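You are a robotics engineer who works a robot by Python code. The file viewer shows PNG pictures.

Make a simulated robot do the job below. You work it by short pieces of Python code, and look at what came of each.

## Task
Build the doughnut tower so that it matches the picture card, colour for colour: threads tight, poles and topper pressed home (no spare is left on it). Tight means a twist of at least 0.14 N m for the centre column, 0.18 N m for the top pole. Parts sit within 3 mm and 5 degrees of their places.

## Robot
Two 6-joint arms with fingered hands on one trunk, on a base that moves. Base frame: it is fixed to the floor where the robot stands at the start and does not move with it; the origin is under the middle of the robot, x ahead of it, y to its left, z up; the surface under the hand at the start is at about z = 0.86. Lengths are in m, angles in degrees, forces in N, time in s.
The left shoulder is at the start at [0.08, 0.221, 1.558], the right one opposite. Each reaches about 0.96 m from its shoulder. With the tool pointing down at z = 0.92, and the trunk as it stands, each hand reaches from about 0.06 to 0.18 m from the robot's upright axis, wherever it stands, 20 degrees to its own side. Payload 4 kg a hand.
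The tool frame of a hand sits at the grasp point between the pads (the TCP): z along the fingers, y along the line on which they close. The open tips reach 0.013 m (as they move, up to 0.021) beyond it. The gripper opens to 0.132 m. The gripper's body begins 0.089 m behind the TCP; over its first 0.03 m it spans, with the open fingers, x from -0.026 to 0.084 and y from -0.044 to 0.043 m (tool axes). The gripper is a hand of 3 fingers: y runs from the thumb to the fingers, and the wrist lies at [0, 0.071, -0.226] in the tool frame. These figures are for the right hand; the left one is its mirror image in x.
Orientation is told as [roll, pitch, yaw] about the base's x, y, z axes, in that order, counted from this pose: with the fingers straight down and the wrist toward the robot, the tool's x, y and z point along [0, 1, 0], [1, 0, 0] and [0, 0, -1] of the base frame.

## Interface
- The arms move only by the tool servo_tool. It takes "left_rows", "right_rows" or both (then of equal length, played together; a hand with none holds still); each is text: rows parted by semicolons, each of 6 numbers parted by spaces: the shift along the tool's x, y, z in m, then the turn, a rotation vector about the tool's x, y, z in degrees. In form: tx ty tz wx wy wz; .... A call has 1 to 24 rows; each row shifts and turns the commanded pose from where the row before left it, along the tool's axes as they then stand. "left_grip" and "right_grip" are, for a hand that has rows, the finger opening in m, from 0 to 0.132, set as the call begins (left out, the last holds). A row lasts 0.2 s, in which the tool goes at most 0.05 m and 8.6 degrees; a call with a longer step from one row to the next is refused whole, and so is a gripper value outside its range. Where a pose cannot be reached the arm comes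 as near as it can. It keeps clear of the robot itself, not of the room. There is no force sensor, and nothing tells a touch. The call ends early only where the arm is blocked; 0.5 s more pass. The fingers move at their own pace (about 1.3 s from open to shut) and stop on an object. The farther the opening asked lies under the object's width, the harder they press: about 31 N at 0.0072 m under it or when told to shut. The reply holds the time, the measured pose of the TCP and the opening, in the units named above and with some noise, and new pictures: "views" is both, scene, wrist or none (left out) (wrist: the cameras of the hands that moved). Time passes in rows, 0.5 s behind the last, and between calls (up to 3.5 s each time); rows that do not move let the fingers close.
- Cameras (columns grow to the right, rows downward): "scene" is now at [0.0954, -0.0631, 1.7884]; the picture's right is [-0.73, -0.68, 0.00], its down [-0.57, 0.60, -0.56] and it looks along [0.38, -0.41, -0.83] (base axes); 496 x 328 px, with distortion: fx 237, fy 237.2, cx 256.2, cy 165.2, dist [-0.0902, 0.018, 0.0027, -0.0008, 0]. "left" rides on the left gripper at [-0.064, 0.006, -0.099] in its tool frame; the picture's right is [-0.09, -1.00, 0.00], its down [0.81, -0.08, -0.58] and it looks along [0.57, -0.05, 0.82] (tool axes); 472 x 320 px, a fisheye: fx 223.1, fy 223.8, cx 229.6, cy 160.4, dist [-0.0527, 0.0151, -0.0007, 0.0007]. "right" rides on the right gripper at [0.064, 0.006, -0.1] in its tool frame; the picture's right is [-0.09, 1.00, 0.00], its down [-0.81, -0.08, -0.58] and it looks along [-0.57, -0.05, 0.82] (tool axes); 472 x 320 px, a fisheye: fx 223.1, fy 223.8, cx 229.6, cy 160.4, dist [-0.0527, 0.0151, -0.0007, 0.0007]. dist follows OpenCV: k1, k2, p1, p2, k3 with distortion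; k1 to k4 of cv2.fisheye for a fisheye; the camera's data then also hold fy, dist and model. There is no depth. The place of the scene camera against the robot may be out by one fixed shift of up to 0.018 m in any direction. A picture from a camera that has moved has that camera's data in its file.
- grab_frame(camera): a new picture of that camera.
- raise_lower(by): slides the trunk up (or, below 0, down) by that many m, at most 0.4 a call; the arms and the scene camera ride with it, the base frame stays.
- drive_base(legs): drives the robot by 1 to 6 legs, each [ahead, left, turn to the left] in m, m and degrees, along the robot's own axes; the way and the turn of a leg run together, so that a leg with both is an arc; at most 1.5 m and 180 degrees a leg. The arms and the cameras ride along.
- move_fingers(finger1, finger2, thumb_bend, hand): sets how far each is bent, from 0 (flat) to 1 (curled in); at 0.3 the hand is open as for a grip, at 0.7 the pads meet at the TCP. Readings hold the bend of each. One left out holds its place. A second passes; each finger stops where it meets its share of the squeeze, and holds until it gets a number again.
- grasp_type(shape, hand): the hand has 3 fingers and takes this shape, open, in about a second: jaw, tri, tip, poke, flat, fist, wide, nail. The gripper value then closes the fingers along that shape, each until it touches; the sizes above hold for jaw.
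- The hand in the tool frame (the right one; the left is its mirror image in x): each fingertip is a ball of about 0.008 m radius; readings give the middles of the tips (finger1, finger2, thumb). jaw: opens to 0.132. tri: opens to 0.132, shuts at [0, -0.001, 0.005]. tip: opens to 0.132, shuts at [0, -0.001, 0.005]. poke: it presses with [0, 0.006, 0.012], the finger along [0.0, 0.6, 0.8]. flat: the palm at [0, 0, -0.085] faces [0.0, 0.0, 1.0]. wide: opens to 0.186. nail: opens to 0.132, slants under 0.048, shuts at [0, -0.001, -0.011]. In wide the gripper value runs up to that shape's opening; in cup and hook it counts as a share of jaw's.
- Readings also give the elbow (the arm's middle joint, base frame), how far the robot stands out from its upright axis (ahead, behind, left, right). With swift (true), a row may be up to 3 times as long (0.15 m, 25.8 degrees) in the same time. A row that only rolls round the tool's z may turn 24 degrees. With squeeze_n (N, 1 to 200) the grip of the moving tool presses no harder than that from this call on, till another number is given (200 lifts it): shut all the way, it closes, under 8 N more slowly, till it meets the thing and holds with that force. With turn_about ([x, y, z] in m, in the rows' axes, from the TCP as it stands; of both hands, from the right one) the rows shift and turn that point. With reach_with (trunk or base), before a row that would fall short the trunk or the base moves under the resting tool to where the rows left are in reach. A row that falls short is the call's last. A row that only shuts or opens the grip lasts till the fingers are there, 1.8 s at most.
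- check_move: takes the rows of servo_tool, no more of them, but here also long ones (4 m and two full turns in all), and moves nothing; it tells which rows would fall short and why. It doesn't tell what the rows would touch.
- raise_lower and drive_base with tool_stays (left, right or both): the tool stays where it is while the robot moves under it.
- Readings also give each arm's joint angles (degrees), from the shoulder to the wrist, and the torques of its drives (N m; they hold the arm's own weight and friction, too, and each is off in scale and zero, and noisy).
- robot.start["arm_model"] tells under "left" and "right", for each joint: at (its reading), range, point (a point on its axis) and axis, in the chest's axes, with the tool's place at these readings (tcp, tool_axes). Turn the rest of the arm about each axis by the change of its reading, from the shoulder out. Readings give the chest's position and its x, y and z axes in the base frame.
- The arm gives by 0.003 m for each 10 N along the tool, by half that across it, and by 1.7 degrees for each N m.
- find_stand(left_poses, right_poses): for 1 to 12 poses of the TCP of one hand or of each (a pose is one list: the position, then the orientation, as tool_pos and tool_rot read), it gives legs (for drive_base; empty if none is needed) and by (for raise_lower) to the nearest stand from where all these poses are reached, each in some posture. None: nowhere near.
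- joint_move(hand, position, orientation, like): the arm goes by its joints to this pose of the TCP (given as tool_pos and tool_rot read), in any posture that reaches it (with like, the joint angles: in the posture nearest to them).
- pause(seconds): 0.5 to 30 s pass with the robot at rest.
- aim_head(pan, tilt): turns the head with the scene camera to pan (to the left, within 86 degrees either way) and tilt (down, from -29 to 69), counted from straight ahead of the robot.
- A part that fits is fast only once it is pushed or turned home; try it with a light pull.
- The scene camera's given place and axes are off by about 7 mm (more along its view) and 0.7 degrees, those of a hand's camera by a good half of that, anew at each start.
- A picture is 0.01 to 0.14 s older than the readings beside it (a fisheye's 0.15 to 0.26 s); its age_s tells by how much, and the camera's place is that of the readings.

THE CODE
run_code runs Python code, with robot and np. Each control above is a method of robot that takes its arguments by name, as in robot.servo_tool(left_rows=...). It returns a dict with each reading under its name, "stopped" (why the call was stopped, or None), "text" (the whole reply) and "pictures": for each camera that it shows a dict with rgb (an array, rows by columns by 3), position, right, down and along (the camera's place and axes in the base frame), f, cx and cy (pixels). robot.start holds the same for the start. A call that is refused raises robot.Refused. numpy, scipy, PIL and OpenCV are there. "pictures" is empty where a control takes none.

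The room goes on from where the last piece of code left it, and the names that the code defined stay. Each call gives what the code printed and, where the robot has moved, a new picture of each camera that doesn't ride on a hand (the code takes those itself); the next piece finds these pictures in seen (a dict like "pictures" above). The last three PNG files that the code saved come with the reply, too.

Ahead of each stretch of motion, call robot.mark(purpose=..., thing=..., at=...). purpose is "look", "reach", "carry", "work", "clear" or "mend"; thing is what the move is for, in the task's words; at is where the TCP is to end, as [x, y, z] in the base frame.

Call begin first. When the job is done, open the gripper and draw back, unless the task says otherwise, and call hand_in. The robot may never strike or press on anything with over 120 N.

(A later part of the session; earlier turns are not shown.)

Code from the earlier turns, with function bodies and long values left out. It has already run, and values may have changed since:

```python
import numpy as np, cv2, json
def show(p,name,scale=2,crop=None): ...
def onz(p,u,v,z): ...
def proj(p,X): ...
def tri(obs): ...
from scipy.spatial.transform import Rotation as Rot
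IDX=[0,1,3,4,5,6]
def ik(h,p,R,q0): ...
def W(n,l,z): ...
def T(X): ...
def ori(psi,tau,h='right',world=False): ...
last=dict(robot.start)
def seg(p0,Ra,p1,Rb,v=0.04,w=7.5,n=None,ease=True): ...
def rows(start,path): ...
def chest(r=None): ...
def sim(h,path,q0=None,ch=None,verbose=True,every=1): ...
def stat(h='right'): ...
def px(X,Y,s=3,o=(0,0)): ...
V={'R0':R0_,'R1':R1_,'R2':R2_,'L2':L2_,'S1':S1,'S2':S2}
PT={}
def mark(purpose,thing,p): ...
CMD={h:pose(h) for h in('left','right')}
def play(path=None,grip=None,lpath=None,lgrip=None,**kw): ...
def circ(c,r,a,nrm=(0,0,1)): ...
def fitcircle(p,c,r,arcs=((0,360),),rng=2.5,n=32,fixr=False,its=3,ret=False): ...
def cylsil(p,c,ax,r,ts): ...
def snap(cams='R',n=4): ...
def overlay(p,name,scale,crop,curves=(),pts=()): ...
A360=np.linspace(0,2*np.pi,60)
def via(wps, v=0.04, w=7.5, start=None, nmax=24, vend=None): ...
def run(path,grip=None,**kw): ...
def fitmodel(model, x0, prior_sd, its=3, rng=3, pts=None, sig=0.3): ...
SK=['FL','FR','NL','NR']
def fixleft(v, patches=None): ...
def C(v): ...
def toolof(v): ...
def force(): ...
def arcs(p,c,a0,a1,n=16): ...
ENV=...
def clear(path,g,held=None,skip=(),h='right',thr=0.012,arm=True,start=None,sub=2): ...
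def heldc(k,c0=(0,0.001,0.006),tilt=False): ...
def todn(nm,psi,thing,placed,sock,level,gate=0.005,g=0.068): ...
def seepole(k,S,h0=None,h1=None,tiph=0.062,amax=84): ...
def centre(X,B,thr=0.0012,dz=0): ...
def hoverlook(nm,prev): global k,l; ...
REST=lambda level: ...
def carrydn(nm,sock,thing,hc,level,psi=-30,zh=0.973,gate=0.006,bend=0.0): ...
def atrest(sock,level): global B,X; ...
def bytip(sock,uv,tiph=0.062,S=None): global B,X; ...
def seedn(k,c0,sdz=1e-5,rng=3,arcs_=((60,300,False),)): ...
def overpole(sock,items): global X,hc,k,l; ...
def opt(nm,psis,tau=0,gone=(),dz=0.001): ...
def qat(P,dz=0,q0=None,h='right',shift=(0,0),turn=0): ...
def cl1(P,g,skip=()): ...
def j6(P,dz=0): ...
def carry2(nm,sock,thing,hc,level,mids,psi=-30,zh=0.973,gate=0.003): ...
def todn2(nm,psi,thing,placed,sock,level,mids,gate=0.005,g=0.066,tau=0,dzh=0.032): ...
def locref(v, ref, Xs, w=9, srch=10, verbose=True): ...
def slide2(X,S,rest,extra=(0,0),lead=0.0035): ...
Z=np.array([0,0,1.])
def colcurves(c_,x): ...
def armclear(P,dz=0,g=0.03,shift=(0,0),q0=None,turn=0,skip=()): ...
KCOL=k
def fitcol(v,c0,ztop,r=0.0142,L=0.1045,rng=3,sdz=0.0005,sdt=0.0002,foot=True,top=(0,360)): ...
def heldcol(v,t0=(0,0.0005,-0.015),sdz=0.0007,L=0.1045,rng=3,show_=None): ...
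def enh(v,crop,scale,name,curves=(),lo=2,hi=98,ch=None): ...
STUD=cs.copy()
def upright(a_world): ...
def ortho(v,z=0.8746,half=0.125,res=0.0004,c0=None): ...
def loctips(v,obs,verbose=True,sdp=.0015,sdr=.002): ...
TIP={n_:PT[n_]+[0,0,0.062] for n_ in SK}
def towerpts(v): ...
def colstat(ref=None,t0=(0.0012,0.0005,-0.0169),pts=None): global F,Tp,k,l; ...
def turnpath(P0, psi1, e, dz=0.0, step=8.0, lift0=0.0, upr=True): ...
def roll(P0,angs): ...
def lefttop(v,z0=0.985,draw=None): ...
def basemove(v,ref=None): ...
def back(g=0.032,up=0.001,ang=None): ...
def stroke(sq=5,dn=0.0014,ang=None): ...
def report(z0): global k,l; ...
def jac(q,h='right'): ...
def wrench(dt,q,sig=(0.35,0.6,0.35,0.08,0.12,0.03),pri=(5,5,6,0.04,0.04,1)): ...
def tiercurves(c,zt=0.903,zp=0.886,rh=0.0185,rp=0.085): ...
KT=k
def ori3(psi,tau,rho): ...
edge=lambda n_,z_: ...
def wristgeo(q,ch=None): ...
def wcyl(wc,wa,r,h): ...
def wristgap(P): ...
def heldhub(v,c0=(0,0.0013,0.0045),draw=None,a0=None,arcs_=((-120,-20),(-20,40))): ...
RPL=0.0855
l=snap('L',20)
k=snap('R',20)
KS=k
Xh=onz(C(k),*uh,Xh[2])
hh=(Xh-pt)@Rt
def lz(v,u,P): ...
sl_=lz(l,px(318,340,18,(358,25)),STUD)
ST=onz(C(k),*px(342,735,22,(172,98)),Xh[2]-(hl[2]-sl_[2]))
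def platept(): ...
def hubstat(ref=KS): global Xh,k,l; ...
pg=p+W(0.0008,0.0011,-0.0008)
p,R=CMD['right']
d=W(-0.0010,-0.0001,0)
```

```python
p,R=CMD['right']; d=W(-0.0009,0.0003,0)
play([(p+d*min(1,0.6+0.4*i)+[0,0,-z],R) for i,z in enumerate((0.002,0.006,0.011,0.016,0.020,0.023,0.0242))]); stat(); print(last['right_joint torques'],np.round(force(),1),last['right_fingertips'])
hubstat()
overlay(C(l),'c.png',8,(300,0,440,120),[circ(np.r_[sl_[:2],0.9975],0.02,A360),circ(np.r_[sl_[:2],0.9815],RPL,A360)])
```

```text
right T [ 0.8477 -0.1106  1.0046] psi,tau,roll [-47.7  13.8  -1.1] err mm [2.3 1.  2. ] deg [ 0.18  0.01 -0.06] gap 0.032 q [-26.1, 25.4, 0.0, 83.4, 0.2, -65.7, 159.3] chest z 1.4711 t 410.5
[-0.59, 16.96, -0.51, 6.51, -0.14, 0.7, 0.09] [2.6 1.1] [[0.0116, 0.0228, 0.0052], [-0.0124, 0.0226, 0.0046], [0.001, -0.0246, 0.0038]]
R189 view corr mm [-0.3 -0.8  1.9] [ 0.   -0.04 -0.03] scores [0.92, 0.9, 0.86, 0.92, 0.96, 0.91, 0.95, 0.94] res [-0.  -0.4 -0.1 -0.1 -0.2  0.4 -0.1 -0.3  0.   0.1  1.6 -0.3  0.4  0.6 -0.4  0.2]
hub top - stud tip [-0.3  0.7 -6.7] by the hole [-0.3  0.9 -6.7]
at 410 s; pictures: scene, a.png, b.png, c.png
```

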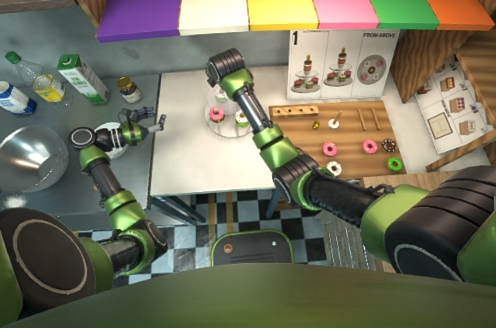

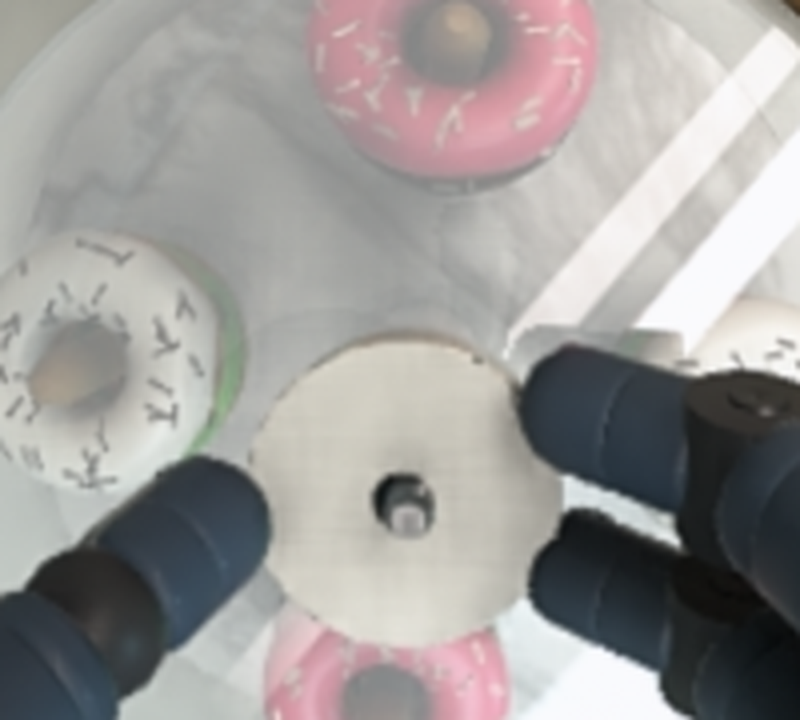

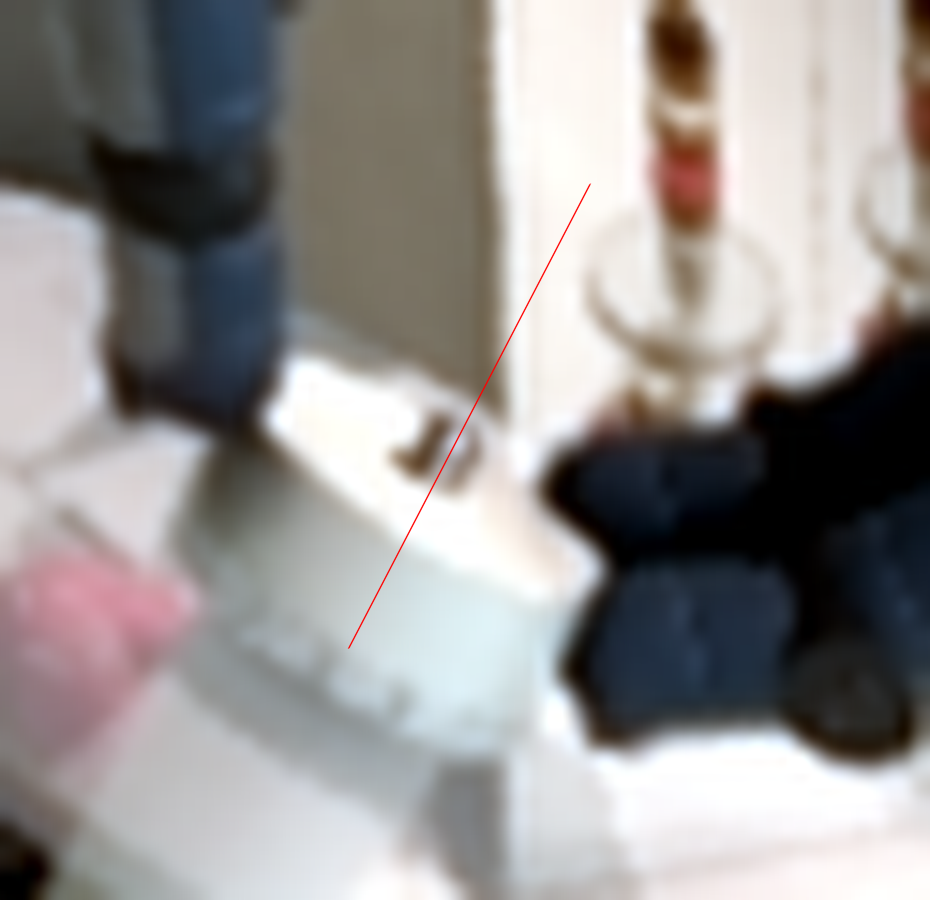

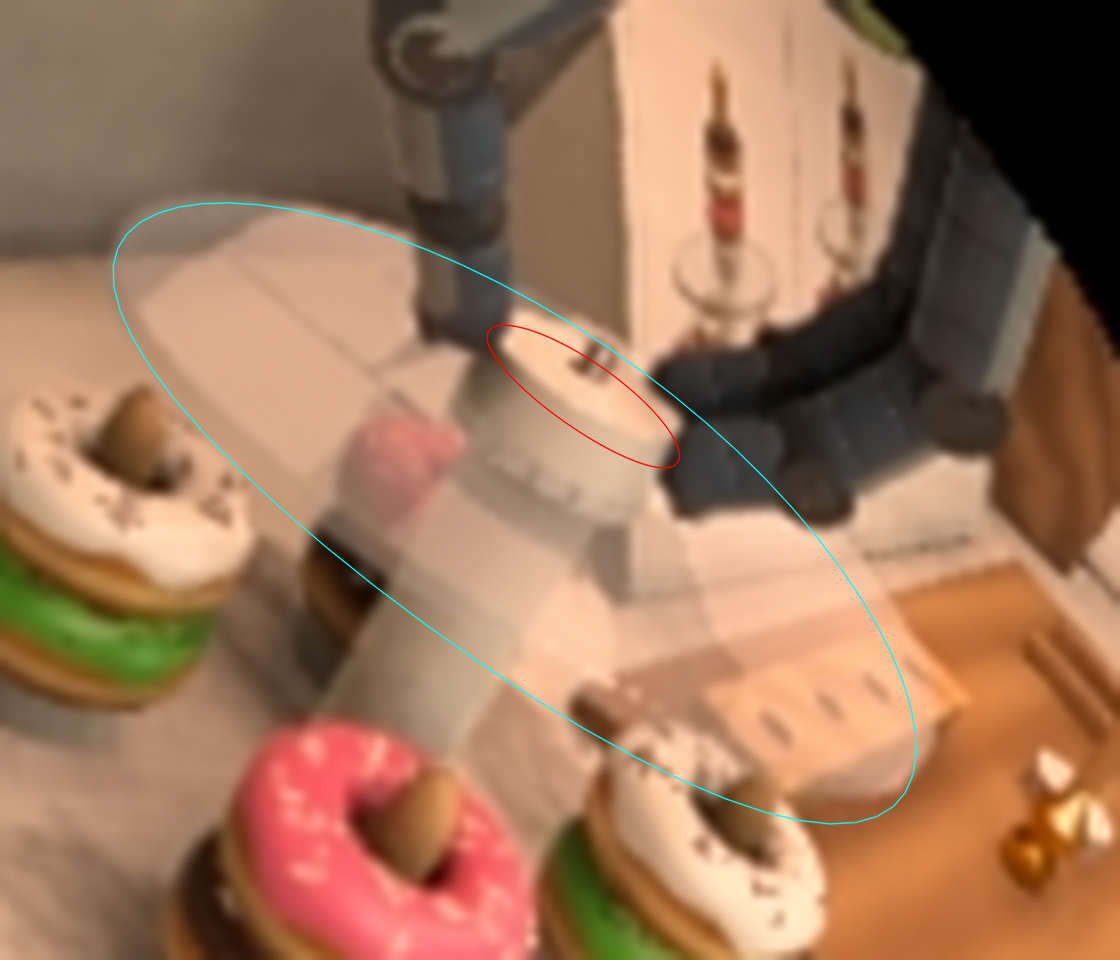

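```python
TS=tuple(T(STUD)[:2]+[0.0007,0.0])
ENV['tier']=('cyl',TS,0.086,0.979,0.986); ENV['hub']=('cyl',TS,0.0205,0.98,1.001)
def chain(Ps,q0=None,dz=0,skip=(),g=0.02):
    cp,cR=chest(); cp=cp+[0,0,dz]; q=np.array(last['right_joint angles']) if q0 is None else q0
    for nm,P in Ps:
        q,e=ik('right',cR.T@(P[0]-cp),cR.T@P[1],q); print('  ',nm,armclear(P,dz,g=g,q0=q,skip=skip))
for tau in(65,80):
    print('pickup tau',tau); chain([(psi,(W(0.7536,-0.5095,0.938),ori(psi,tau))) for psi in(-40,-30,-20,-10,0,10,20)],q0=np.array([30,0,0,100,40,-60,60.]),skip=('toppole',))
    print('tower tau',tau); chain([(psi,(W(0.8464,-0.1127,1.07),ori(psi,tau))) for psi in(75,60,45,30,15,0,-15,-30,-45)],q0=np.array([0,10,0,100,60,-90,20.]))
```

```text
pickup tau 65
   -40 [ 15 -14  99  49 -23  54] e0 [(22, 'topper'), (30, 'topnut')]
   -30 [ 23 -13  99  64 -37  35] e0 [(21, 'topper'), (30, 'topnut')]
   -20 [ 30 -12  97  70 -53  26] e0 [(20, 'topper'), (30, 'topnut')]
   -10 [ 35  -8  94  71 -68  20] e0 [(21, 'topper'), (30, 'topnut')]
   0 [ 39  -4  90  71 -81  16] e0 [(22, 'topper'), (30, 'topnut')]
   10 [ 42   2  84  71 -93  11] e0 [(24, 'topper'), (30, 'topnut')]
   20 [  43    7   77   69 -103    6] e0 [(28, 'topper'), (30, 'topnut')]
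tower tau 65
   75 [  -3   34   59   71 -115   11] e0 [(42, 'stud'), (47, 'hub')]
   60 [  -3   24   76   73 -102   23] e0 [(42, 'stud'), (47, 'hub')]
   45 [ -6  16  88  70 -87  32] e0 [(42, 'stud'), (47, 'hub')]
   30 [-10   9  97  63 -70  42] e0 [(42, 'stud'), (47, 'hub')]
   15 [-17   5 102  50 -53  56] e0 [(42, 'stud'), (47, 'hub')]
   0 [-25   5 103  26 -40  80] e0 [(42, 'stud'), (47, 'hub')]
   -15 [-33   7  99  -8 -36 115] e0 [(42, 'stud'), (47, 'hub')]
   -30 [-38  13  92 -38 -42 145] e0 [(42, 'stud'), (47, 'hub')]
   -45 [-42  20  82 -55 -53 165] e0 [(42, 'stud'), (47, 'hub')]
pickup tau 80
   -40 [ 14 -14  89 114 -15 -21] e0 [(12, 'topper'), (30, 'topnut')]
   -30 [ 22 -14  89  98 -33  -8] e0 [(12, 'topper'), (30, 'topnut')]
   -20 [ 30 -12  88  92 -50  -5] e0 [(14, 'topper'), (30, 'topnut')]
   -10 [ 37  -8  84  88 -66  -5] e0 [(17, 'topper'), (26, 'counter')]
   0 [ 41  -3  80  85 -80  -6] e0 [(20, 'topper'), (28, 'counter')]
   10 [ 44   2  73  82 -92  -8] e0 [(23, 'topper'), (30, 'topnut')]
   20 [  45    9   65   78 -103  -12] e0 [(27, 'topper'), (30, 'topnut')]
tower tau 80
   75 [  -1   35   48   79 -113   -4] e0 [(42, 'stud'), (47, 'hub')]
   60 [ -2  22  69  83 -99   7] e0 [(42, 'stud'), (47, 'hub')]
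   45 [ -4  13  82  81 -82  13] e0 [(42, 'stud'), (47, 'hub')]
   30 [-10   6  92  77 -62  19] e0 [(42, 'stud'), (47, 'hub')]
   15 [-17   2  96  68 -41  29] e0 [(42, 'stud'), (47, 'hub')]
   0 [-26   1  97  41 -21  55] e0 [(42, 'stud'), (47, 'hub')]
   -15 [-34   4  93 -31 -18 128] e0 [(42, 'stud'), (47, 'hub')]
   -30 [-40  11  85 -66 -33 163] e0 [(42, 'stud'), (47, 'hub')]
   -45 [-44  19  75 -74 -49 172] e7 [(42, 'stud'), (47, 'hub')]
at 410 s; pictures: none, as the robot has not moved
```

```python
TP=W(0.7536,-0.5095,0); RP=ori(-15,75)
p,R=CMD['right']; p1=p-[0,0,0.0018]
pre=np.r_[TP[:2],0.938]-RP@[0,0,0.005]-RP[:,2]*0.035
path=[(p1,R)]+via([(p1+W(-0.002,-0.001,0.027),ori3(-47,17,1)),(W(0.80,-0.165,1.04),ori(-42,30)),(W(0.715,-0.36,0.995),ori(-25,57)),(pre+W(-0.012,0.02,0.01),ori(-16,73)),(pre,RP)],start=(p1,R))
b=clear(path,0.05,thr=0.025,sub=4,start=(p1,R),skip=('tier',)); b2=clear(path[3:],0.05,thr=0.01,start=path[2])
qs=sim('right',path,verbose=False); print(np.abs(np.diff(np.array(qs)[:,IDX],axis=0)).max(0).round(0),[wristgap(P)[0] for P in path[:8]])
assert min(v[0] for n_,v in b.items() if n_!='hub')>0.005 and b['hub'][0]>0.002 and b2['tier'][0]>0.004
play([(p1,R)]); print(np.round(force(),1))
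mark('reach','top pole',np.r_[TP[:2],0.938])
run(path,0.05,squeeze_n=8); stat()
k,l,s=snap('RLS',8); fixleft(l); print(basemove(l))
overlay(C(k),'a.png',3,(60,0,420,300),[circ(np.r_[TP[:2],0.884],0.02,A360),np.array([np.r_[TP[:2],z] for z in np.linspace(0.884,0.971,9)])])
overlay(C(l),'b.png',8,(300,0,440,120),[circ(np.r_[sl_[:2],1.0],0.02,A360),circ(np.r_[sl_[:2],0.983],RPL,A360)])
```

```text
rows 17 near: hub 2mm(1,finger), stud 13mm(3,finger), column 15mm(0,finger), shelf 15mm(1,wrist), topper 24mm(16,finger) q_end [ 36. -16.  97.  82. -61.   5.]
rows 14 near: nothing q_end [ 36. -16.  97.  82. -61.   5.]
[11.  7.  8. 21.  9. 27.] [32.2, 22.2, 22.0, 47.6, 83.1, 114.2, 146.7, 180.0]
[4.4 3.3]
!! right hand out of reach, approached as far as the arm can row 14 (row 14: the arm would meet the robot's body; short by 0.025 m and 4.0 degrees)
right T [ 0.7058 -0.419   0.9778] psi,tau,roll [-20.3  65.3  -0.3] err mm [0. 0. 0.] deg [0. 0. 0.] gap 0.0502 q [15.4, -25.0, 0.0, 113.9, 62.5, -40.6, 37.6] chest z 1.4719 t 415.9
Traceback (most recent call last):
  File "code253", line 10, in <module>
    run(path,0.05,squeeze_n=8); stat()
    ~~~^^^^^^^^^^^^^^^^^^^^^^^
  File "code40", line 20, in run
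    r=play(path[:m],grip,**kw); path=path[m:]; grip=None
  File "code19", line 18, in play
    stat(); raise Halt(r['stopped'] or bad)
            ^^^^^^^^^^^^^^^^^^^^^^^^^^^^^^^
Halt: ['right hand out of reach, approached as far as the arm can']
at 416 s; pictures: scene
```

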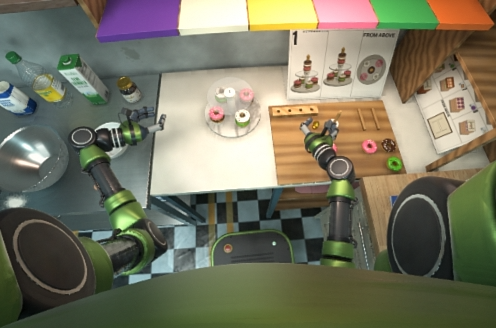

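```python
def cm(path,start=None,h='right'):
    r=robot.check_move(**{h+'_rows':rows(start or CMD[h],path)}); return r['text'][:330]
for psi,tau in((0,75),(8,75),(15,75)):
    RP=ori(psi,tau); pg=np.r_[TP[:2],0.938]-RP@[0,0,0.005]; pre=pg-RP[:,2]*0.033
    path=via([(W(0.708,-0.47,0.968),ori((psi-20)/2,70)),(pre,RP)])
    b=clear(path,0.05,thr=0.025,sub=4); qs=sim('right',path,verbose=False); print(psi,np.round([q[1] for q in qs]))
    print(cm(path+[(pg,RP),(pg+[0,0,0.05],RP)]))
```

```text
rows 5 near: toppole 23mm(3,finger) q_end [ 45.  -8.  90.  79. -84.   2.]
0 [-23. -20. -16. -11.  -8.]
right hand would fall short: row 1, 2, 3, 4, 5 (row 1: the arm would meet the robot's body; short by 0.012 m and 3.0 degrees; another posture of the arm reaches the last pose; with reach_with the robot looks for a place from which the rows are in reach)
right fingertips at the last pose, as now bent (base frame): [[0.597, -0.716
rows 6 near: toppole 20mm(3,finger) q_end [ 48.  -3.  84.  78. -94.  -0.]
8 [-24. -21. -17. -12.  -6.  -3.]
right hand would fall short: row 1, 2, 3, 4, 5, 6 (row 1: the arm would meet the robot's body; short by 0.009 m and 2.0 degrees; another posture of the arm reaches the last pose; with reach_with the robot looks for a place from which the rows are in reach)
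right fingertips at the last pose, as now bent (base frame): [[0.601, -0.
rows 7 near: toppole 17mm(4,finger) q_end [  49.    2.   79.   76. -102.   -2.]
15 [-24. -21. -17. -13.  -7.  -1.   2.]
right hand would fall short: row 1, 2, 3, 4, 5, 6, 7 (row 1: the arm would meet the robot's body; short by 0.006 m and 2.0 degrees; another posture of the arm reaches the last pose; with reach_with the robot looks for a place from which the rows are in reach)
right fingertips at the last pose, as now bent (base frame): [[0.606,
at 416 s; pictures: scene
```

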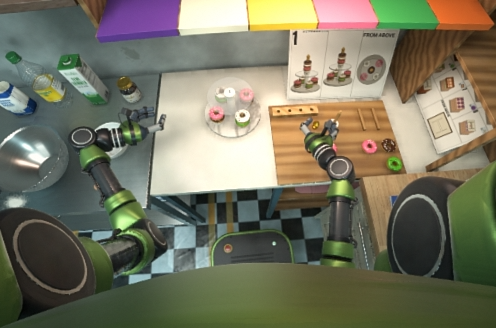

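```python
for psi,tau in((0,75),(10,75)):
    RP=ori(psi,tau); pg=np.r_[TP[:2],0.938]-RP@[0,0,0.005]; pre=pg+[0,0,0.03]-RP[:,2]*0.004
    path=via([(W(0.742,-0.445,0.998),ori(-13,68)),(W(0.749,-0.50,0.999),ori(psi-4,73)),(pre,RP)])
    b=clear(path,0.05,thr=0.025,sub=4); qs=sim('right',path,verbose=False); print(psi,[(int(q[0]),int(q[1])) for q in qs])
    print(cm(path+[(pg,RP),(pg+[0,0,0.05],RP)]))
```

```text
rows 6 near: toppole 4mm(3,finger) q_end [ 42.  -6.  91.  79. -81.   7.]
0 [(17, -21), (23, -17), (31, -13), (37, -9), (40, -7), (41, -6)]
right hand would fall short: row 1 (row 1: the arm would meet the robot's body; short by 0.012 m and 2.0 degrees; another posture of the arm reaches the last pose; with reach_with the robot looks for a place from which the rows are in reach)
right fingertips at the last pose, as now bent (base frame): [[0.597, -0.716, 0.998], [0
rows 7 near: toppole 4mm(3,finger) q_end [ 44.  -0.  85.  78. -94.   4.]
10 [(18, -21), (24, -16), (31, -13), (36, -8), (40, -4), (43, -2), (44, 0)]
right hand would fall short: row 1 (row 1: the arm would meet the robot's body; short by 0.015 m and 2.0 degrees; another posture of the arm reaches the last pose; with reach_with the robot looks for a place from which the rows are in reach)
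right fingertips at the last pose, as now bent (base frame): [[0.603, -0.716, 0.998], [0
at 416 s; pictures: scene
```

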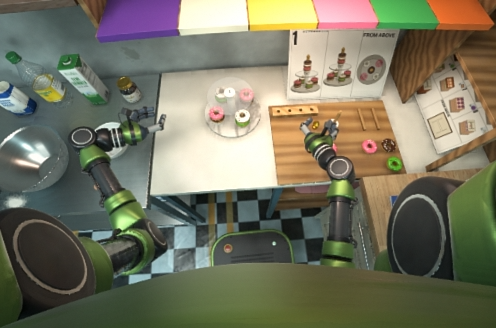

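```python
psi,tau=3,75
RP=ori(psi,tau); pg=np.r_[TP[:2],0.938]-RP@[0,0,0.005]; pre=pg+[0,0,0.028]-RP[:,2]*0.003
p,R=CMD['right']
path=[(p+W(0.03,0.002,0.008),ori(-19.5,65))]; path+=via([(W(0.749,-0.455,1.006),ori(-11,69)),(W(0.749,-0.505,1.003),ori(psi-3,74)),(pre,RP)],start=path[0])
b=clear(path,0.05,thr=0.025,sub=4); qs=sim('right',path,verbose=False); print([(int(q[0]),int(q[1])) for q in qs])
t=cm(path+[(pg,RP),(pg+[0,0,0.05],RP)]); print(t)
assert 'short' not in t and min(v[0] for v in b.values())>0.006
run(path); stat()
k,l,s=snap('RLS',8); fixleft(l); print(basemove(l))
overlay(C(k),'a.png',3,(60,0,420,300),[circ(np.r_[TP[:2],0.884],0.02,A360),np.array([np.r_[TP[:2],z] for z in np.linspace(0.884,0.971,9)])])
overlay(C(l),'b.png',8,(300,0,440,120),[circ(np.r_[sl_[:2],1.0],0.02,A360),circ(np.r_[sl_[:2],0.983],RPL,A360)])
```

```text
rows 7 near: toppole 10mm(3,finger) q_end [ 43.  -4.  89.  79. -85.   5.]
[(13, -19), (18, -18), (26, -14), (34, -11), (39, -7), (41, -5), (42, -4)]
every row is in reach
right fingertips at the last pose, as now bent (base frame): [[0.598, -0.716, 0.998], [0.592, -0.715, 0.975], [0.608, -0.65, 0.987]]
right T [ 0.7482 -0.511   0.9674] psi,tau,roll [ 3.1 75.3  0.4] err mm [ 2.3 -1.1 -0.7] deg [-0.38 -0.32  0.1 ] gap 0.0502 q [43.0, -4.6, 0.0, 89.5, 78.9, -85.7, 4.9] chest z 1.4705 t 417.9
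(array([0.59, 0.29, 0.29]), np.float64(0.12))
at 418 s; pictures: scene, a.png, b.png
```

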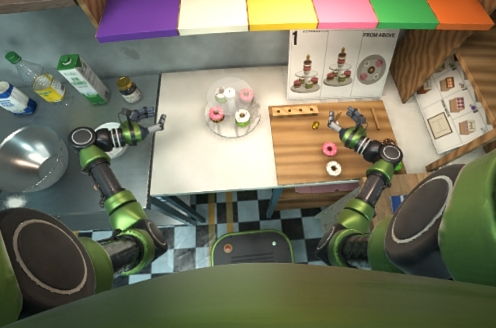

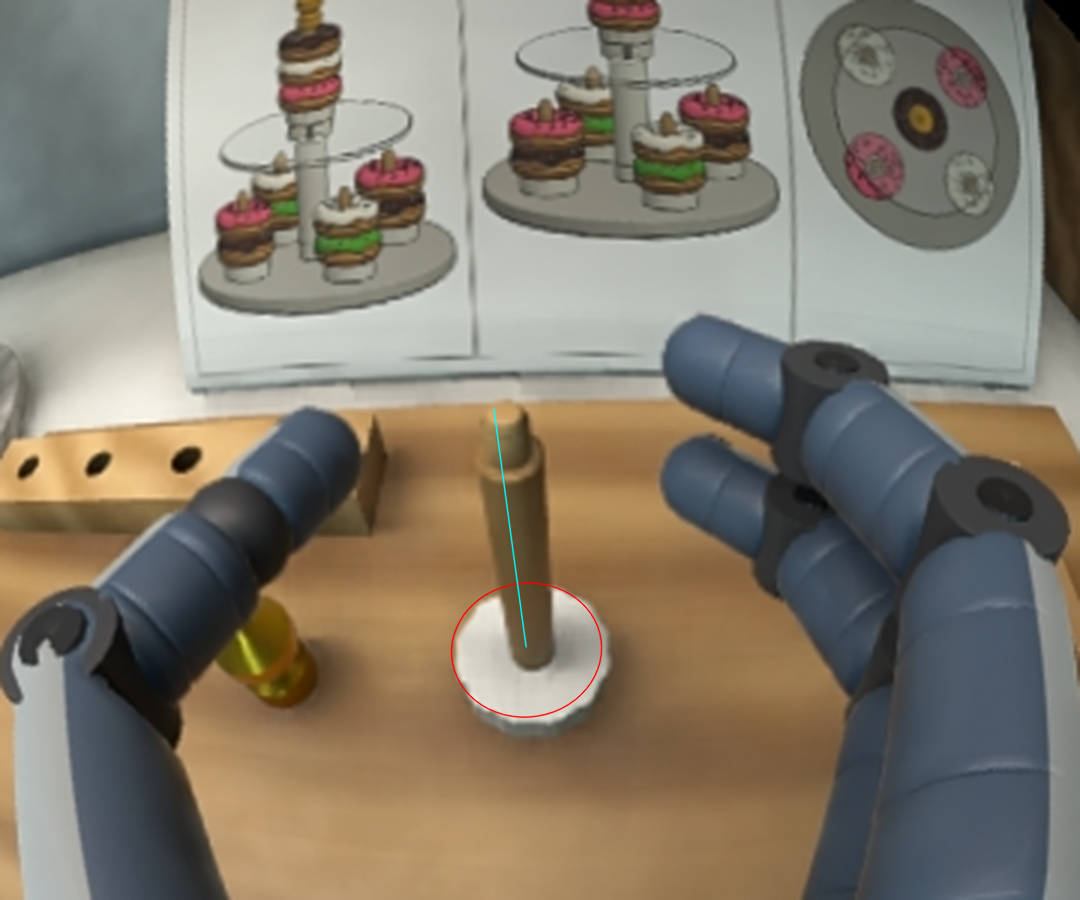

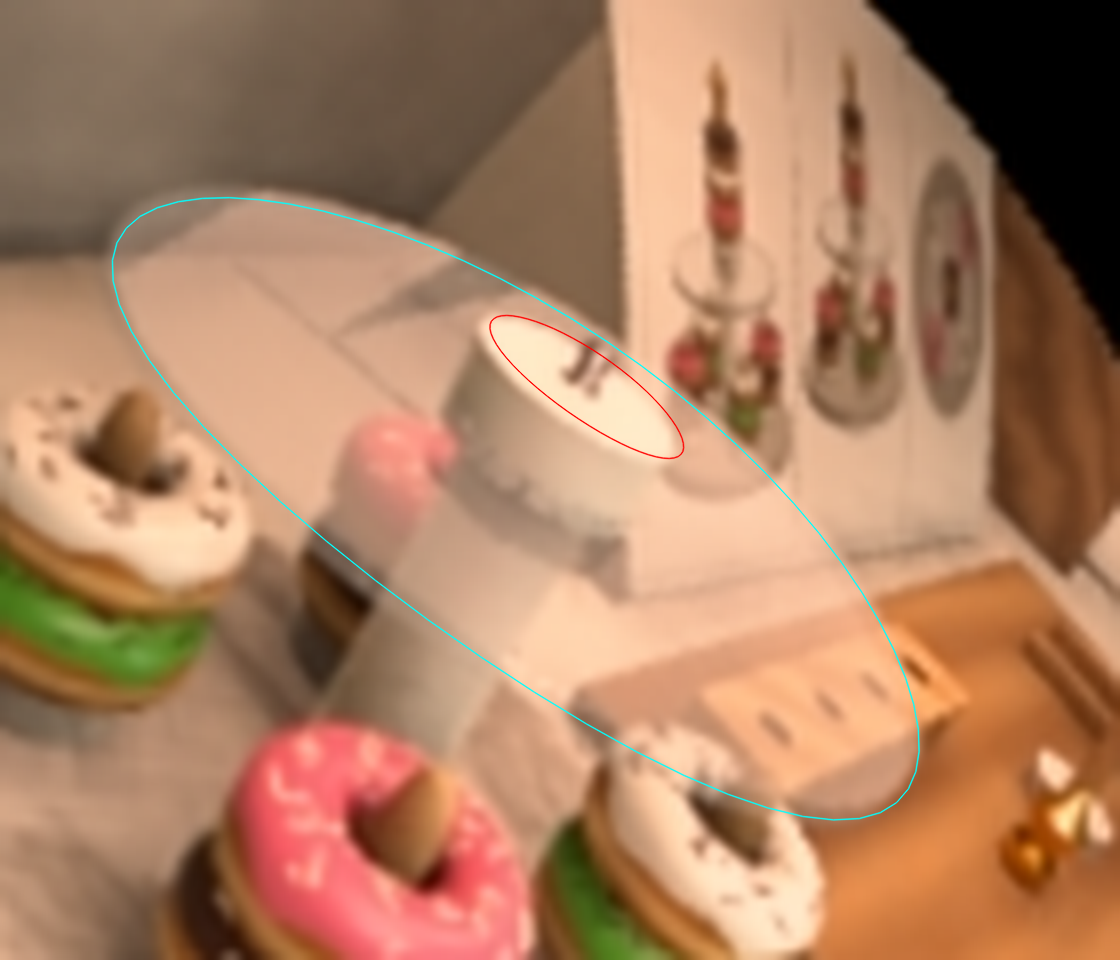

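```python
KP=k
ut=px(506,411,3,(60,0))
cn,rn,sd=fitcircle(C(k),np.r_[TP[:2],0.884]+W(-0.002,-0.002,0),0.0205,arcs=((25,335),),rng=3); print('nut',T(cn),rn,sd)
un=proj(C(k),cn)[0]
for v in(KCOL,KT,'R152'):
    try:
        c2_,r2,sd=fitcircle(C(v),np.r_[TP[:2],0.884],0.0205,rng=4); X_,e=tri([(C(k),*un),(C(v),*proj(C(v),c2_)[0])]); print(v,T(c2_),r2,sd,'tri',T(X_),e)
    except Exception as e: print(v,e)
X_,e=tri([(C(k),*ut),(C(KCOL),*px(680,605,4,(130,30)))]); print('tenon top',T(X_),e)
print('tenon top on the axis',T(lz(k,ut,cn)))
overlay(C(k),'a.png',8,(200,125,275,255),[circ(cn,rn,A360),circ(np.r_[cn[:2],0.8705],rn,A360),circ(np.r_[cn[:2],0.971],0.003,A360),circ(np.r_[cn[:2],0.961],0.0058,A360)]+cylsil(C(k),np.r_[cn[:2],0],Z,0.0058,np.linspace(0.885,0.961,9)))
```

```text
nut [ 0.7522 -0.5112  0.884 ] 0.020342408107496105 0.3716656956113403
R151 [ 0.7531 -0.5109  0.884 ] 0.020415142751721186 0.6229945722836879 tri [ 0.7526 -0.5109  0.8831] [array([-0.3, -0.1]), array([ 0.2, -0.2])]
R179 [ 0.7523 -0.5112  0.884 ] 0.020428807922691933 0.4773392182463682 tri [ 0.7522 -0.5112  0.8839] [array([-0. , -0.1]), array([ 0., -0.])]
R152 [ 0.7557 -0.5082  0.884 ] 0.018484033485379473 0.9143462432837319 tri [ 0.7539 -0.5093  0.8813] [array([-2.2, -0.5]), array([ 1.5, -1.3])]
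tenon top [ 0.753  -0.5112  0.9709] [array([-0.8, -0.3]), array([ 0.4, -0.4])]
tenon top on the axis [ 0.7522 -0.5116  0.9715]
at 418 s; pictures: a.png
```

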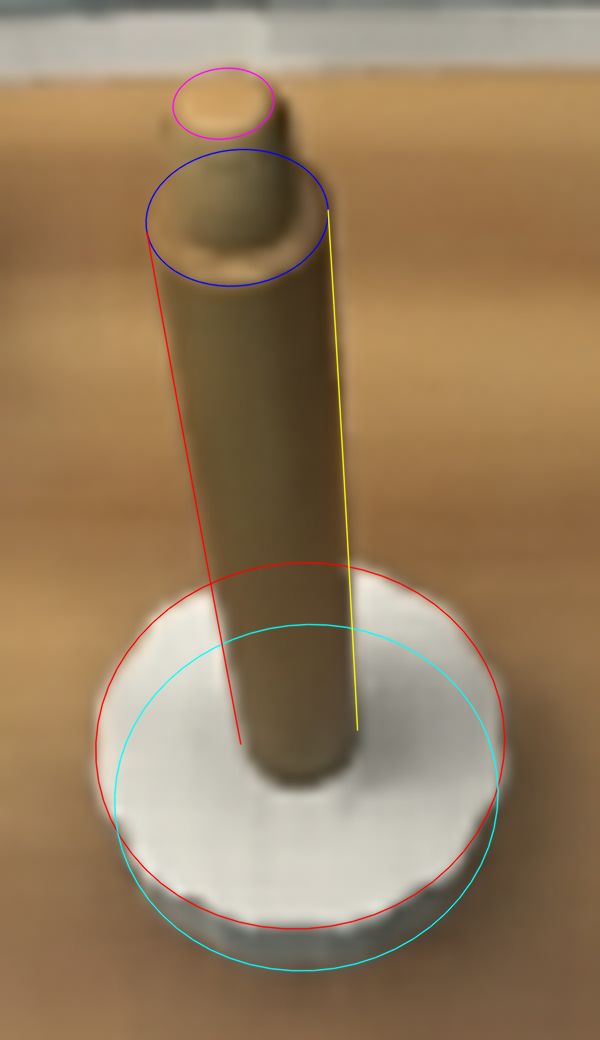

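```python
TP=np.r_[cn[:2],0.8705]; ENV['toppole']=('cyl',tuple(T(cn)[:2]),0.006,0.87,0.971); ENV['topnut']=('cyl',tuple(T(cn)[:2]),0.021,0.87,0.884)
def fitrod(v,B0,a0=Z,sdz=0.0006,sdt=1e-4,draw=None,rod=((0.02,0.04),(0.083,0.089)),nut=((40,140),(220,320)),rng=3,crop=(190,60,285,270),sc=5):
    c_=C(v); pt,Rt=toolof(v)
    def geo(x):
        a=a0+W(x[3],x[4],0); a/=np.linalg.norm(a); return B0+x[:3],a
    def model(x):
        B_,a=geo(x); o=[]
        for h0,h1 in rod: o+=[(c_,Y) for Y in cylsil(c_,B_,a,0.00595,np.linspace(h0,h1,8))]
        o+=[(c_,circ(B_+a*0.0135,0.0203,arcs(c_,B_,b0,b1,14),a)) for b0,b1 in nut]
        o.append((c_,circ(B_+a*0.0905,0.0058,arcs(c_,B_,-80,80,12),a)))
        return o
    x,res,E=fitmodel(model,np.zeros(5),[.003,.003,sdz,sdt,sdt],rng=rng,its=6); B_,a=geo(x)
    t=((pt-B_)@Rt[:,0])/(a@Rt[:,0]); print('foot',T(B_).round(4),'tilt',np.degrees(T(a)[:2]).round(1),'rod in tool',((B_+a*t-pt)@Rt*1000).round(1),'at %.1f'%(t*1000),res)
    if draw: overlay(c_,draw,sc,crop,[Y for _,Y in model(x)]+[circ(B_+a*0.1005,0.003,A360,a)])
    return B_,a
off=toolof(k)[0]-CMD['right'][0]; print(T(off)*1000)
p,R=CMD['right']; pg=np.r_[TP[:2],0.937]-R@[0,0,0.0045]-off*[1,1,0]
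play([(p+(pg-p)*[a_,a_,b_],R) for a_,b_ in((0.6,0.15),(1,0.5),(1,0.85),(1,1))],0.026); stat(); print(last['right_fingertips'])
k=snap('R',8); B_,a_=fitrod(k,TP,draw='a.png',rod=((0.02,0.089),),nut=((-130,130),))
```

```text
[ 1.3747 -2.4188 -1.2458]
right T [ 0.748  -0.5114  0.9374] psi,tau,roll [ 3.  75.2  0.4] err mm [ 1.5 -2.4 -0.8] deg [-0.39 -0.22  0.  ] gap 0.0252 q [43.0, -3.3, 0.0, 83.0, 79.3, -84.6, -0.2] chest z 1.4705 t 419.4
[[0.0122, 0.0197, 0.0049], [-0.0123, 0.0189, 0.005], [-0.0003, -0.0187, 0.0033]]
foot [ 0.7521 -0.5097  0.8731] tilt [0. 0.] rod in tool [ 0.  -1.2  4.9] at 64.2 [0.29, 0.45, 0.44, 0.89]
at 419 s; pictures: scene, a.png
```

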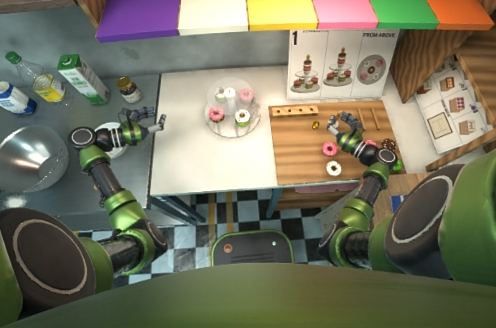

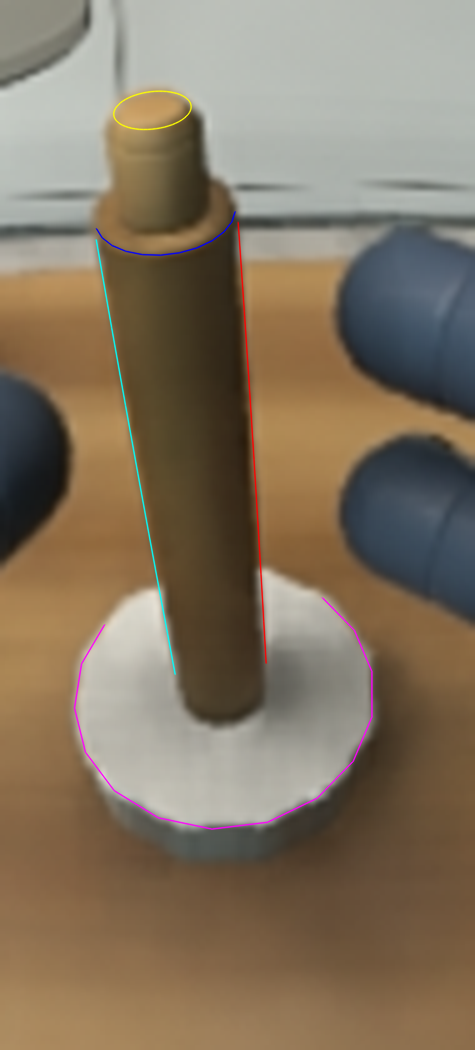

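```python
p,R=CMD['right']; pg=p+R@[0,-0.0007,0.0008]
play([(pg,R),(pg,R)],0.0,squeeze_n=4); stat(); print(last['right_fingertips'])
k=snap('R',8); B_,a_=fitrod(k,B_,sdz=0.002,sdt=0.02,draw='b.png',rod=((0.02,0.04),(0.083,0.089)),nut=((-130,-40),(-40,40)))
assert last['right_finger_gap']>0.004
mark('carry','top pole',np.r_[STUD[:2],1.068])
p,R=CMD['right']; play([(p+[0,0,z],R) for z in(0.003,0.008,0.012)]); stat(); print(last['right_fingertips'])
k=snap('R',8); B_,a_=fitrod(k,B_+[0,0,0.011],a_,sdz=0.002,sdt=0.02,draw='a.png',rod=((0.02,0.04),(0.083,0.089)),nut=((-130,-40),(-40,40)))
```

```text
right T [ 0.7487 -0.5107  0.9372] psi,tau,roll [ 3.  75.1  0.4] err mm [ 1.5 -2.4 -0.8] deg [-0.39 -0.12  0.  ] gap 0.0058 q [42.8, -3.4, 0.0, 83.0, 79.3, -84.4, -0.2] chest z 1.4705 t 420.4
[[0.0127, 0.0132, 0.0059], [-0.0121, 0.0132, 0.0063], [-0.0005, -0.0129, 0.0049]]
foot [ 0.7499 -0.5121  0.8716] tilt [1.8 0.5] rod in tool [-0.   0.1  6. ] at 63.2 [0.33, 0.42, 0.24, 0.19, 0.41, 0.45, 1.13]
right T [ 0.7481 -0.5103  0.9495] psi,tau,roll [ 3.  75.1  0.4] err mm [ 0.9 -2.1 -0.5] deg [-0.39 -0.12  0.  ] gap 0.0074 q [42.8, -3.9, 0.0, 85.5, 79.1, -84.8, 1.9] chest z 1.4705 t 421.5
[[0.0127, 0.0132, 0.0059], [-0.0123, 0.0136, 0.0047], [0.0004, -0.0122, 0.0041]]
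foot [ 0.7531 -0.5087  0.8814] tilt [ 2.3 -1. ] rod in tool [-0.   1.4  7.8] at 65.6 [0.18, 0.35, 1.27, 1.53, 0.44, 0.49, 0.95]
at 422 s; pictures: scene, b.png, a.png
```

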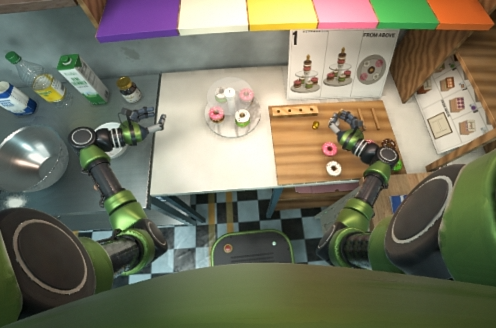

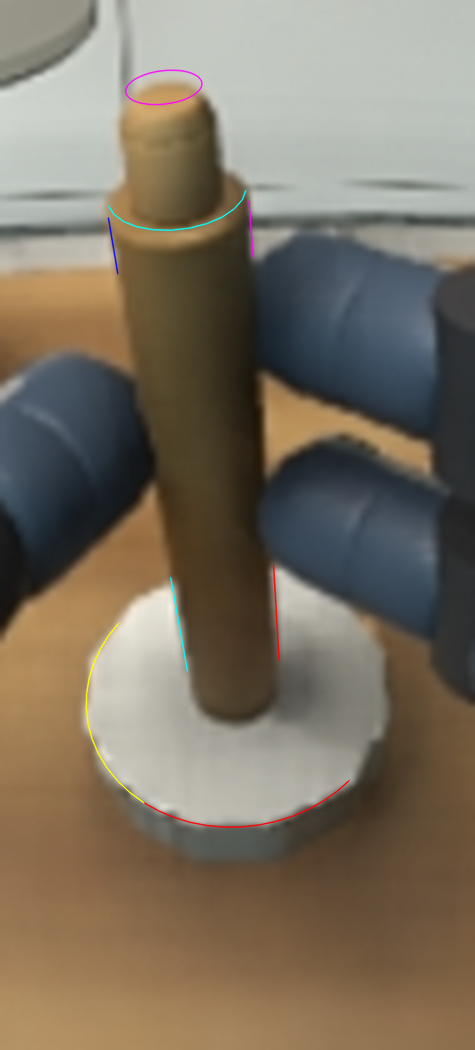

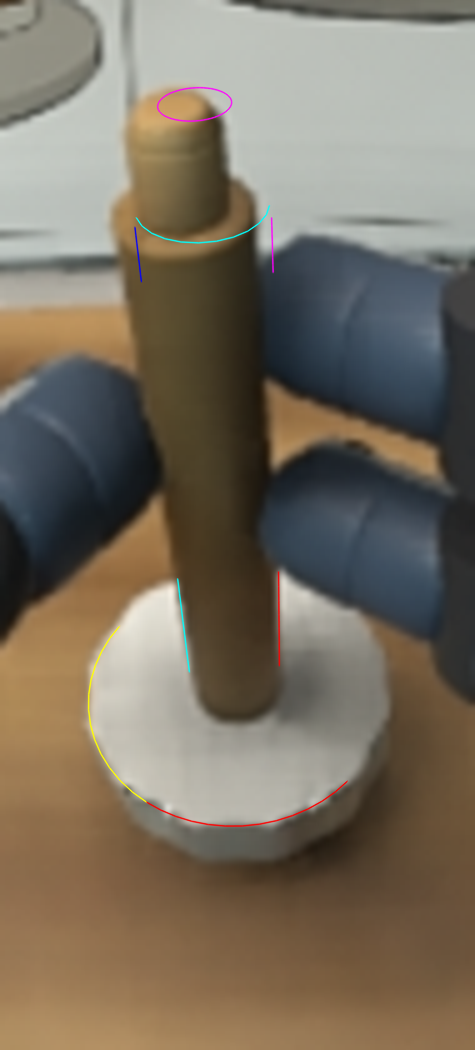

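```python
def heldrod(v,f0,a0,draw=None,sdz=0.0015,verbose=True):
    c_=C(v); pt,Rt=toolof(v)
    def geo(x):
        a=Rt@(a0+[0,x[3],x[4]]); a/=np.linalg.norm(a); return pt+Rt@(f0+x[:3]),a
    def model(x):
        B_,a=geo(x); o=[]
        o+=[(c_,Y) for Y in cylsil(c_,B_,a,0.00595,np.linspace(0.016,0.04,8))]
        o+=[(c_,Y) for Y in cylsil(c_,B_,a,0.00595,np.linspace(0.084,0.0895,5))]
        o+=[(c_,Y) for Y in cylsil(c_,B_,a,0.0039,np.linspace(0.094,0.0975,4))]
        o+=[(c_,circ(B_+a*0.0135,0.0203,arcs(c_,B_,b0,b1,14),a)) for b0,b1 in((-140,-40),(-40,50))]
        o.append((c_,circ(B_+a*0.0135,0.006,arcs(c_,B_,-70,70,10),a)))
        return o
    def pts(x):
        B_,a=geo(x); return [(c_,B_+a*0.1005,UT[0],0.4)]
    x,res,E=fitmodel(model,np.zeros(5),[sdz,.002,.002,.02,.02],rng=2.5,its=6,pts=pts); B_,a=geo(x)
    fh_,ah_=(B_-pt)@Rt,a@Rt
    if verbose: print('foot in tool',(fh_*1000).round(1),'rod at tips',((fh_-ah_*fh_[0]/ah_[0])*1000).round(1),'tilt',np.degrees(T(a)[:2]).round(1),res)
    if draw: overlay(c_,draw,5,(190,60,285,270),[Y for _,Y in model(x)]+[circ(B_+a*0.1005,0.003,A360,a)])
    return fh_,ah_
pt,Rt=toolof(k); a0=Rt.T@Z
UT=[px(178,104,5,(190,60))]
fr,ar=heldrod(k,np.array([0,0.001,0.0045])-a0*0.065,a0,draw='a.png')
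HR=np.vstack([np.r_[fr+ar*h,0.006] for h in np.arange(0.015,0.098,0.006)]+[np.c_[circ(fr+ar*h,r_,np.radians(np.arange(0,360,15)),ar),np.full(24,0.001)] for h,r_ in((0.001,0.02),(0.001,0.012),(0.001,0.004),(0.0125,0.02))])
ENV.pop('toppole'); ENV.pop('topnut')
p,R=CMD['right']; Rv=upright(Rt@ar)@R; RZ=lambda d:Rot.from_euler('z',d,degrees=True).as_matrix()
Rg=RZ(55-3)@Rv; Fe=np.r_[(ST+W(-0.02,-0.028,0))[:2],1.014]; pe=Fe-Rg@fr; print(T(pe))
path=via([(p+W(0.002,0.012,0.05),RZ(3)@Rv),(W(0.765,-0.38,1.06),RZ(18)@Rv),(W(0.79,-0.24,1.082),RZ(40)@Rv),(pe,Rg)],v=0.036)
b=clear(path,0.008,held=HR,thr=0.03,sub=4,skip=('tray','table')); print(cm(path))
```

```text
foot in tool [-61.5   0.5  21.5] rod at tips [0.  0.6 4.8] tilt [-0.3  0.2] [0.27, 0.33, 0.34, 0.47, 0.12, 0.13, 0.45, 0.43, 0.29]
[ 0.825  -0.1446  1.079 ]
rows 15 near: stud 12mm(14,held), hub 13mm(14,held), tier 28mm(14,held), topper 28mm(1,held) q_end [  1.  16.  83.  80. -98.  18.]
every row is in reach
right fingertips at the last pose, as now bent (base frame): [[0.778, -0.352, 1.087], [0.772, -0.357, 1.064], [0.757, -0.336, 1.075]]
at 422 s; pictures: scene, a.png
```

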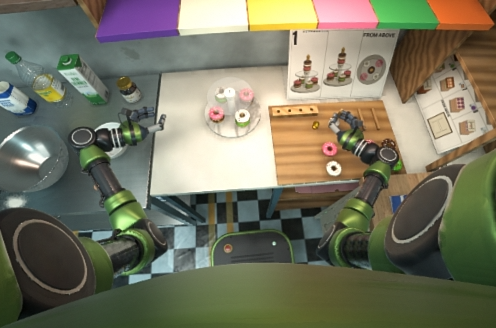

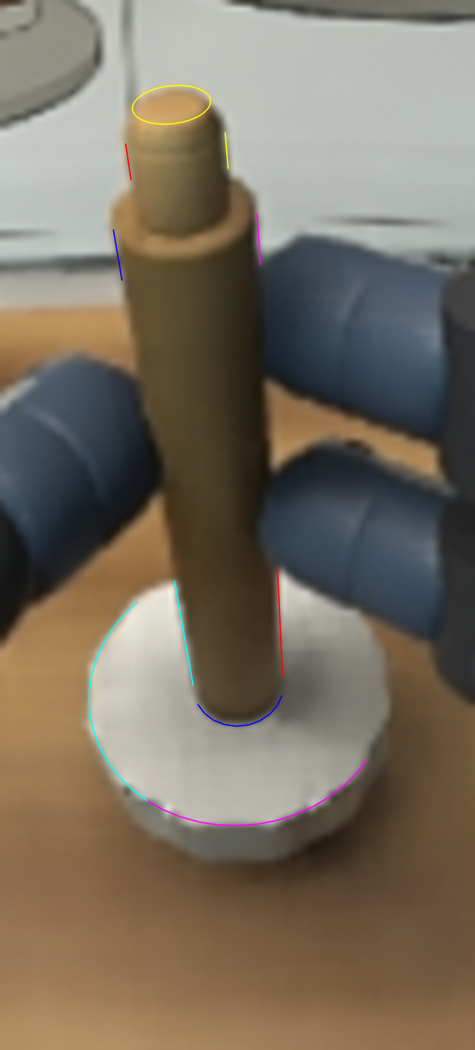

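```python
Fe=np.r_[ST[:2],1.0125]; pe=Fe-Rg@fr
path=via([(p+W(0.002,0.012,0.05),RZ(3)@Rv),(W(0.768,-0.38,1.06),RZ(17)@Rv),(W(0.805,-0.21,1.083),RZ(41)@Rv),(pe,Rg)],v=0.036)
b=clear(path,0.008,held=HR,thr=0.03,sub=4,skip=('tray','table')); t=cm(path); assert 'short' not in t and min(v[0] for v in b.values())>0.003
run(path); stat(); print(last['right_fingertips'],last['right_joint torques'])
k,l=snap('RL',10); fixleft(l)
fr,ar=heldrod(k,fr,ar)
pt,Rt=toolof(k); Fn=pt+Rt@fr; an=Rt@ar
overlay(C(k),'a.png',4,(120,60,350,310),[circ(Fn+an*0.0135,0.0203,A360,an),circ(np.r_[ST[:2],0.9995],0.02,A360),circ(np.r_[ST[:2],0.985],0.02,A360)]+[circ(TIP[n_],0.0024,A360) for n_ in SK])
enh(l,(345,10,415,80),14,'b.png',[np.array([sl_-[0,0,0.01],sl_+[0,0,0.05]])],lo=2,hi=99.5)
```

```text
rows 16 near: stud 4mm(15,held), hub 11mm(15,held), tier 26mm(15,held), topper 28mm(1,held) q_end [ -2.  19.  78.  79. -95.  17.]
right T [ 0.8438 -0.1189  1.0751] psi,tau,roll [55.  74.6  0. ] err mm [-1.2 -2.4 -2.4] deg [-0.22 -0.14  0.  ] gap 0.0073 q [-2.1, 18.3, 0.0, 79.4, 79.0, -95.1, 16.8] chest z 1.4718 t 425.2
[[0.0121, 0.0116, 0.0058], [-0.0123, 0.0136, 0.0047], [0.0004, -0.0122, 0.0041]] [-0.68, 15.54, -0.59, 6.43, 1.27, 0.23, -0.07]
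foot in tool [-60.9   0.9  22.2] rod at tips [0.  0.8 4.6] tilt [-0.4 -0.7] [0.48, 0.17, 0.12, 0.16, 0.42, 0.21, 0.71, 0.86, 0.19]
at 425 s; pictures: scene, a.png, b.png
```

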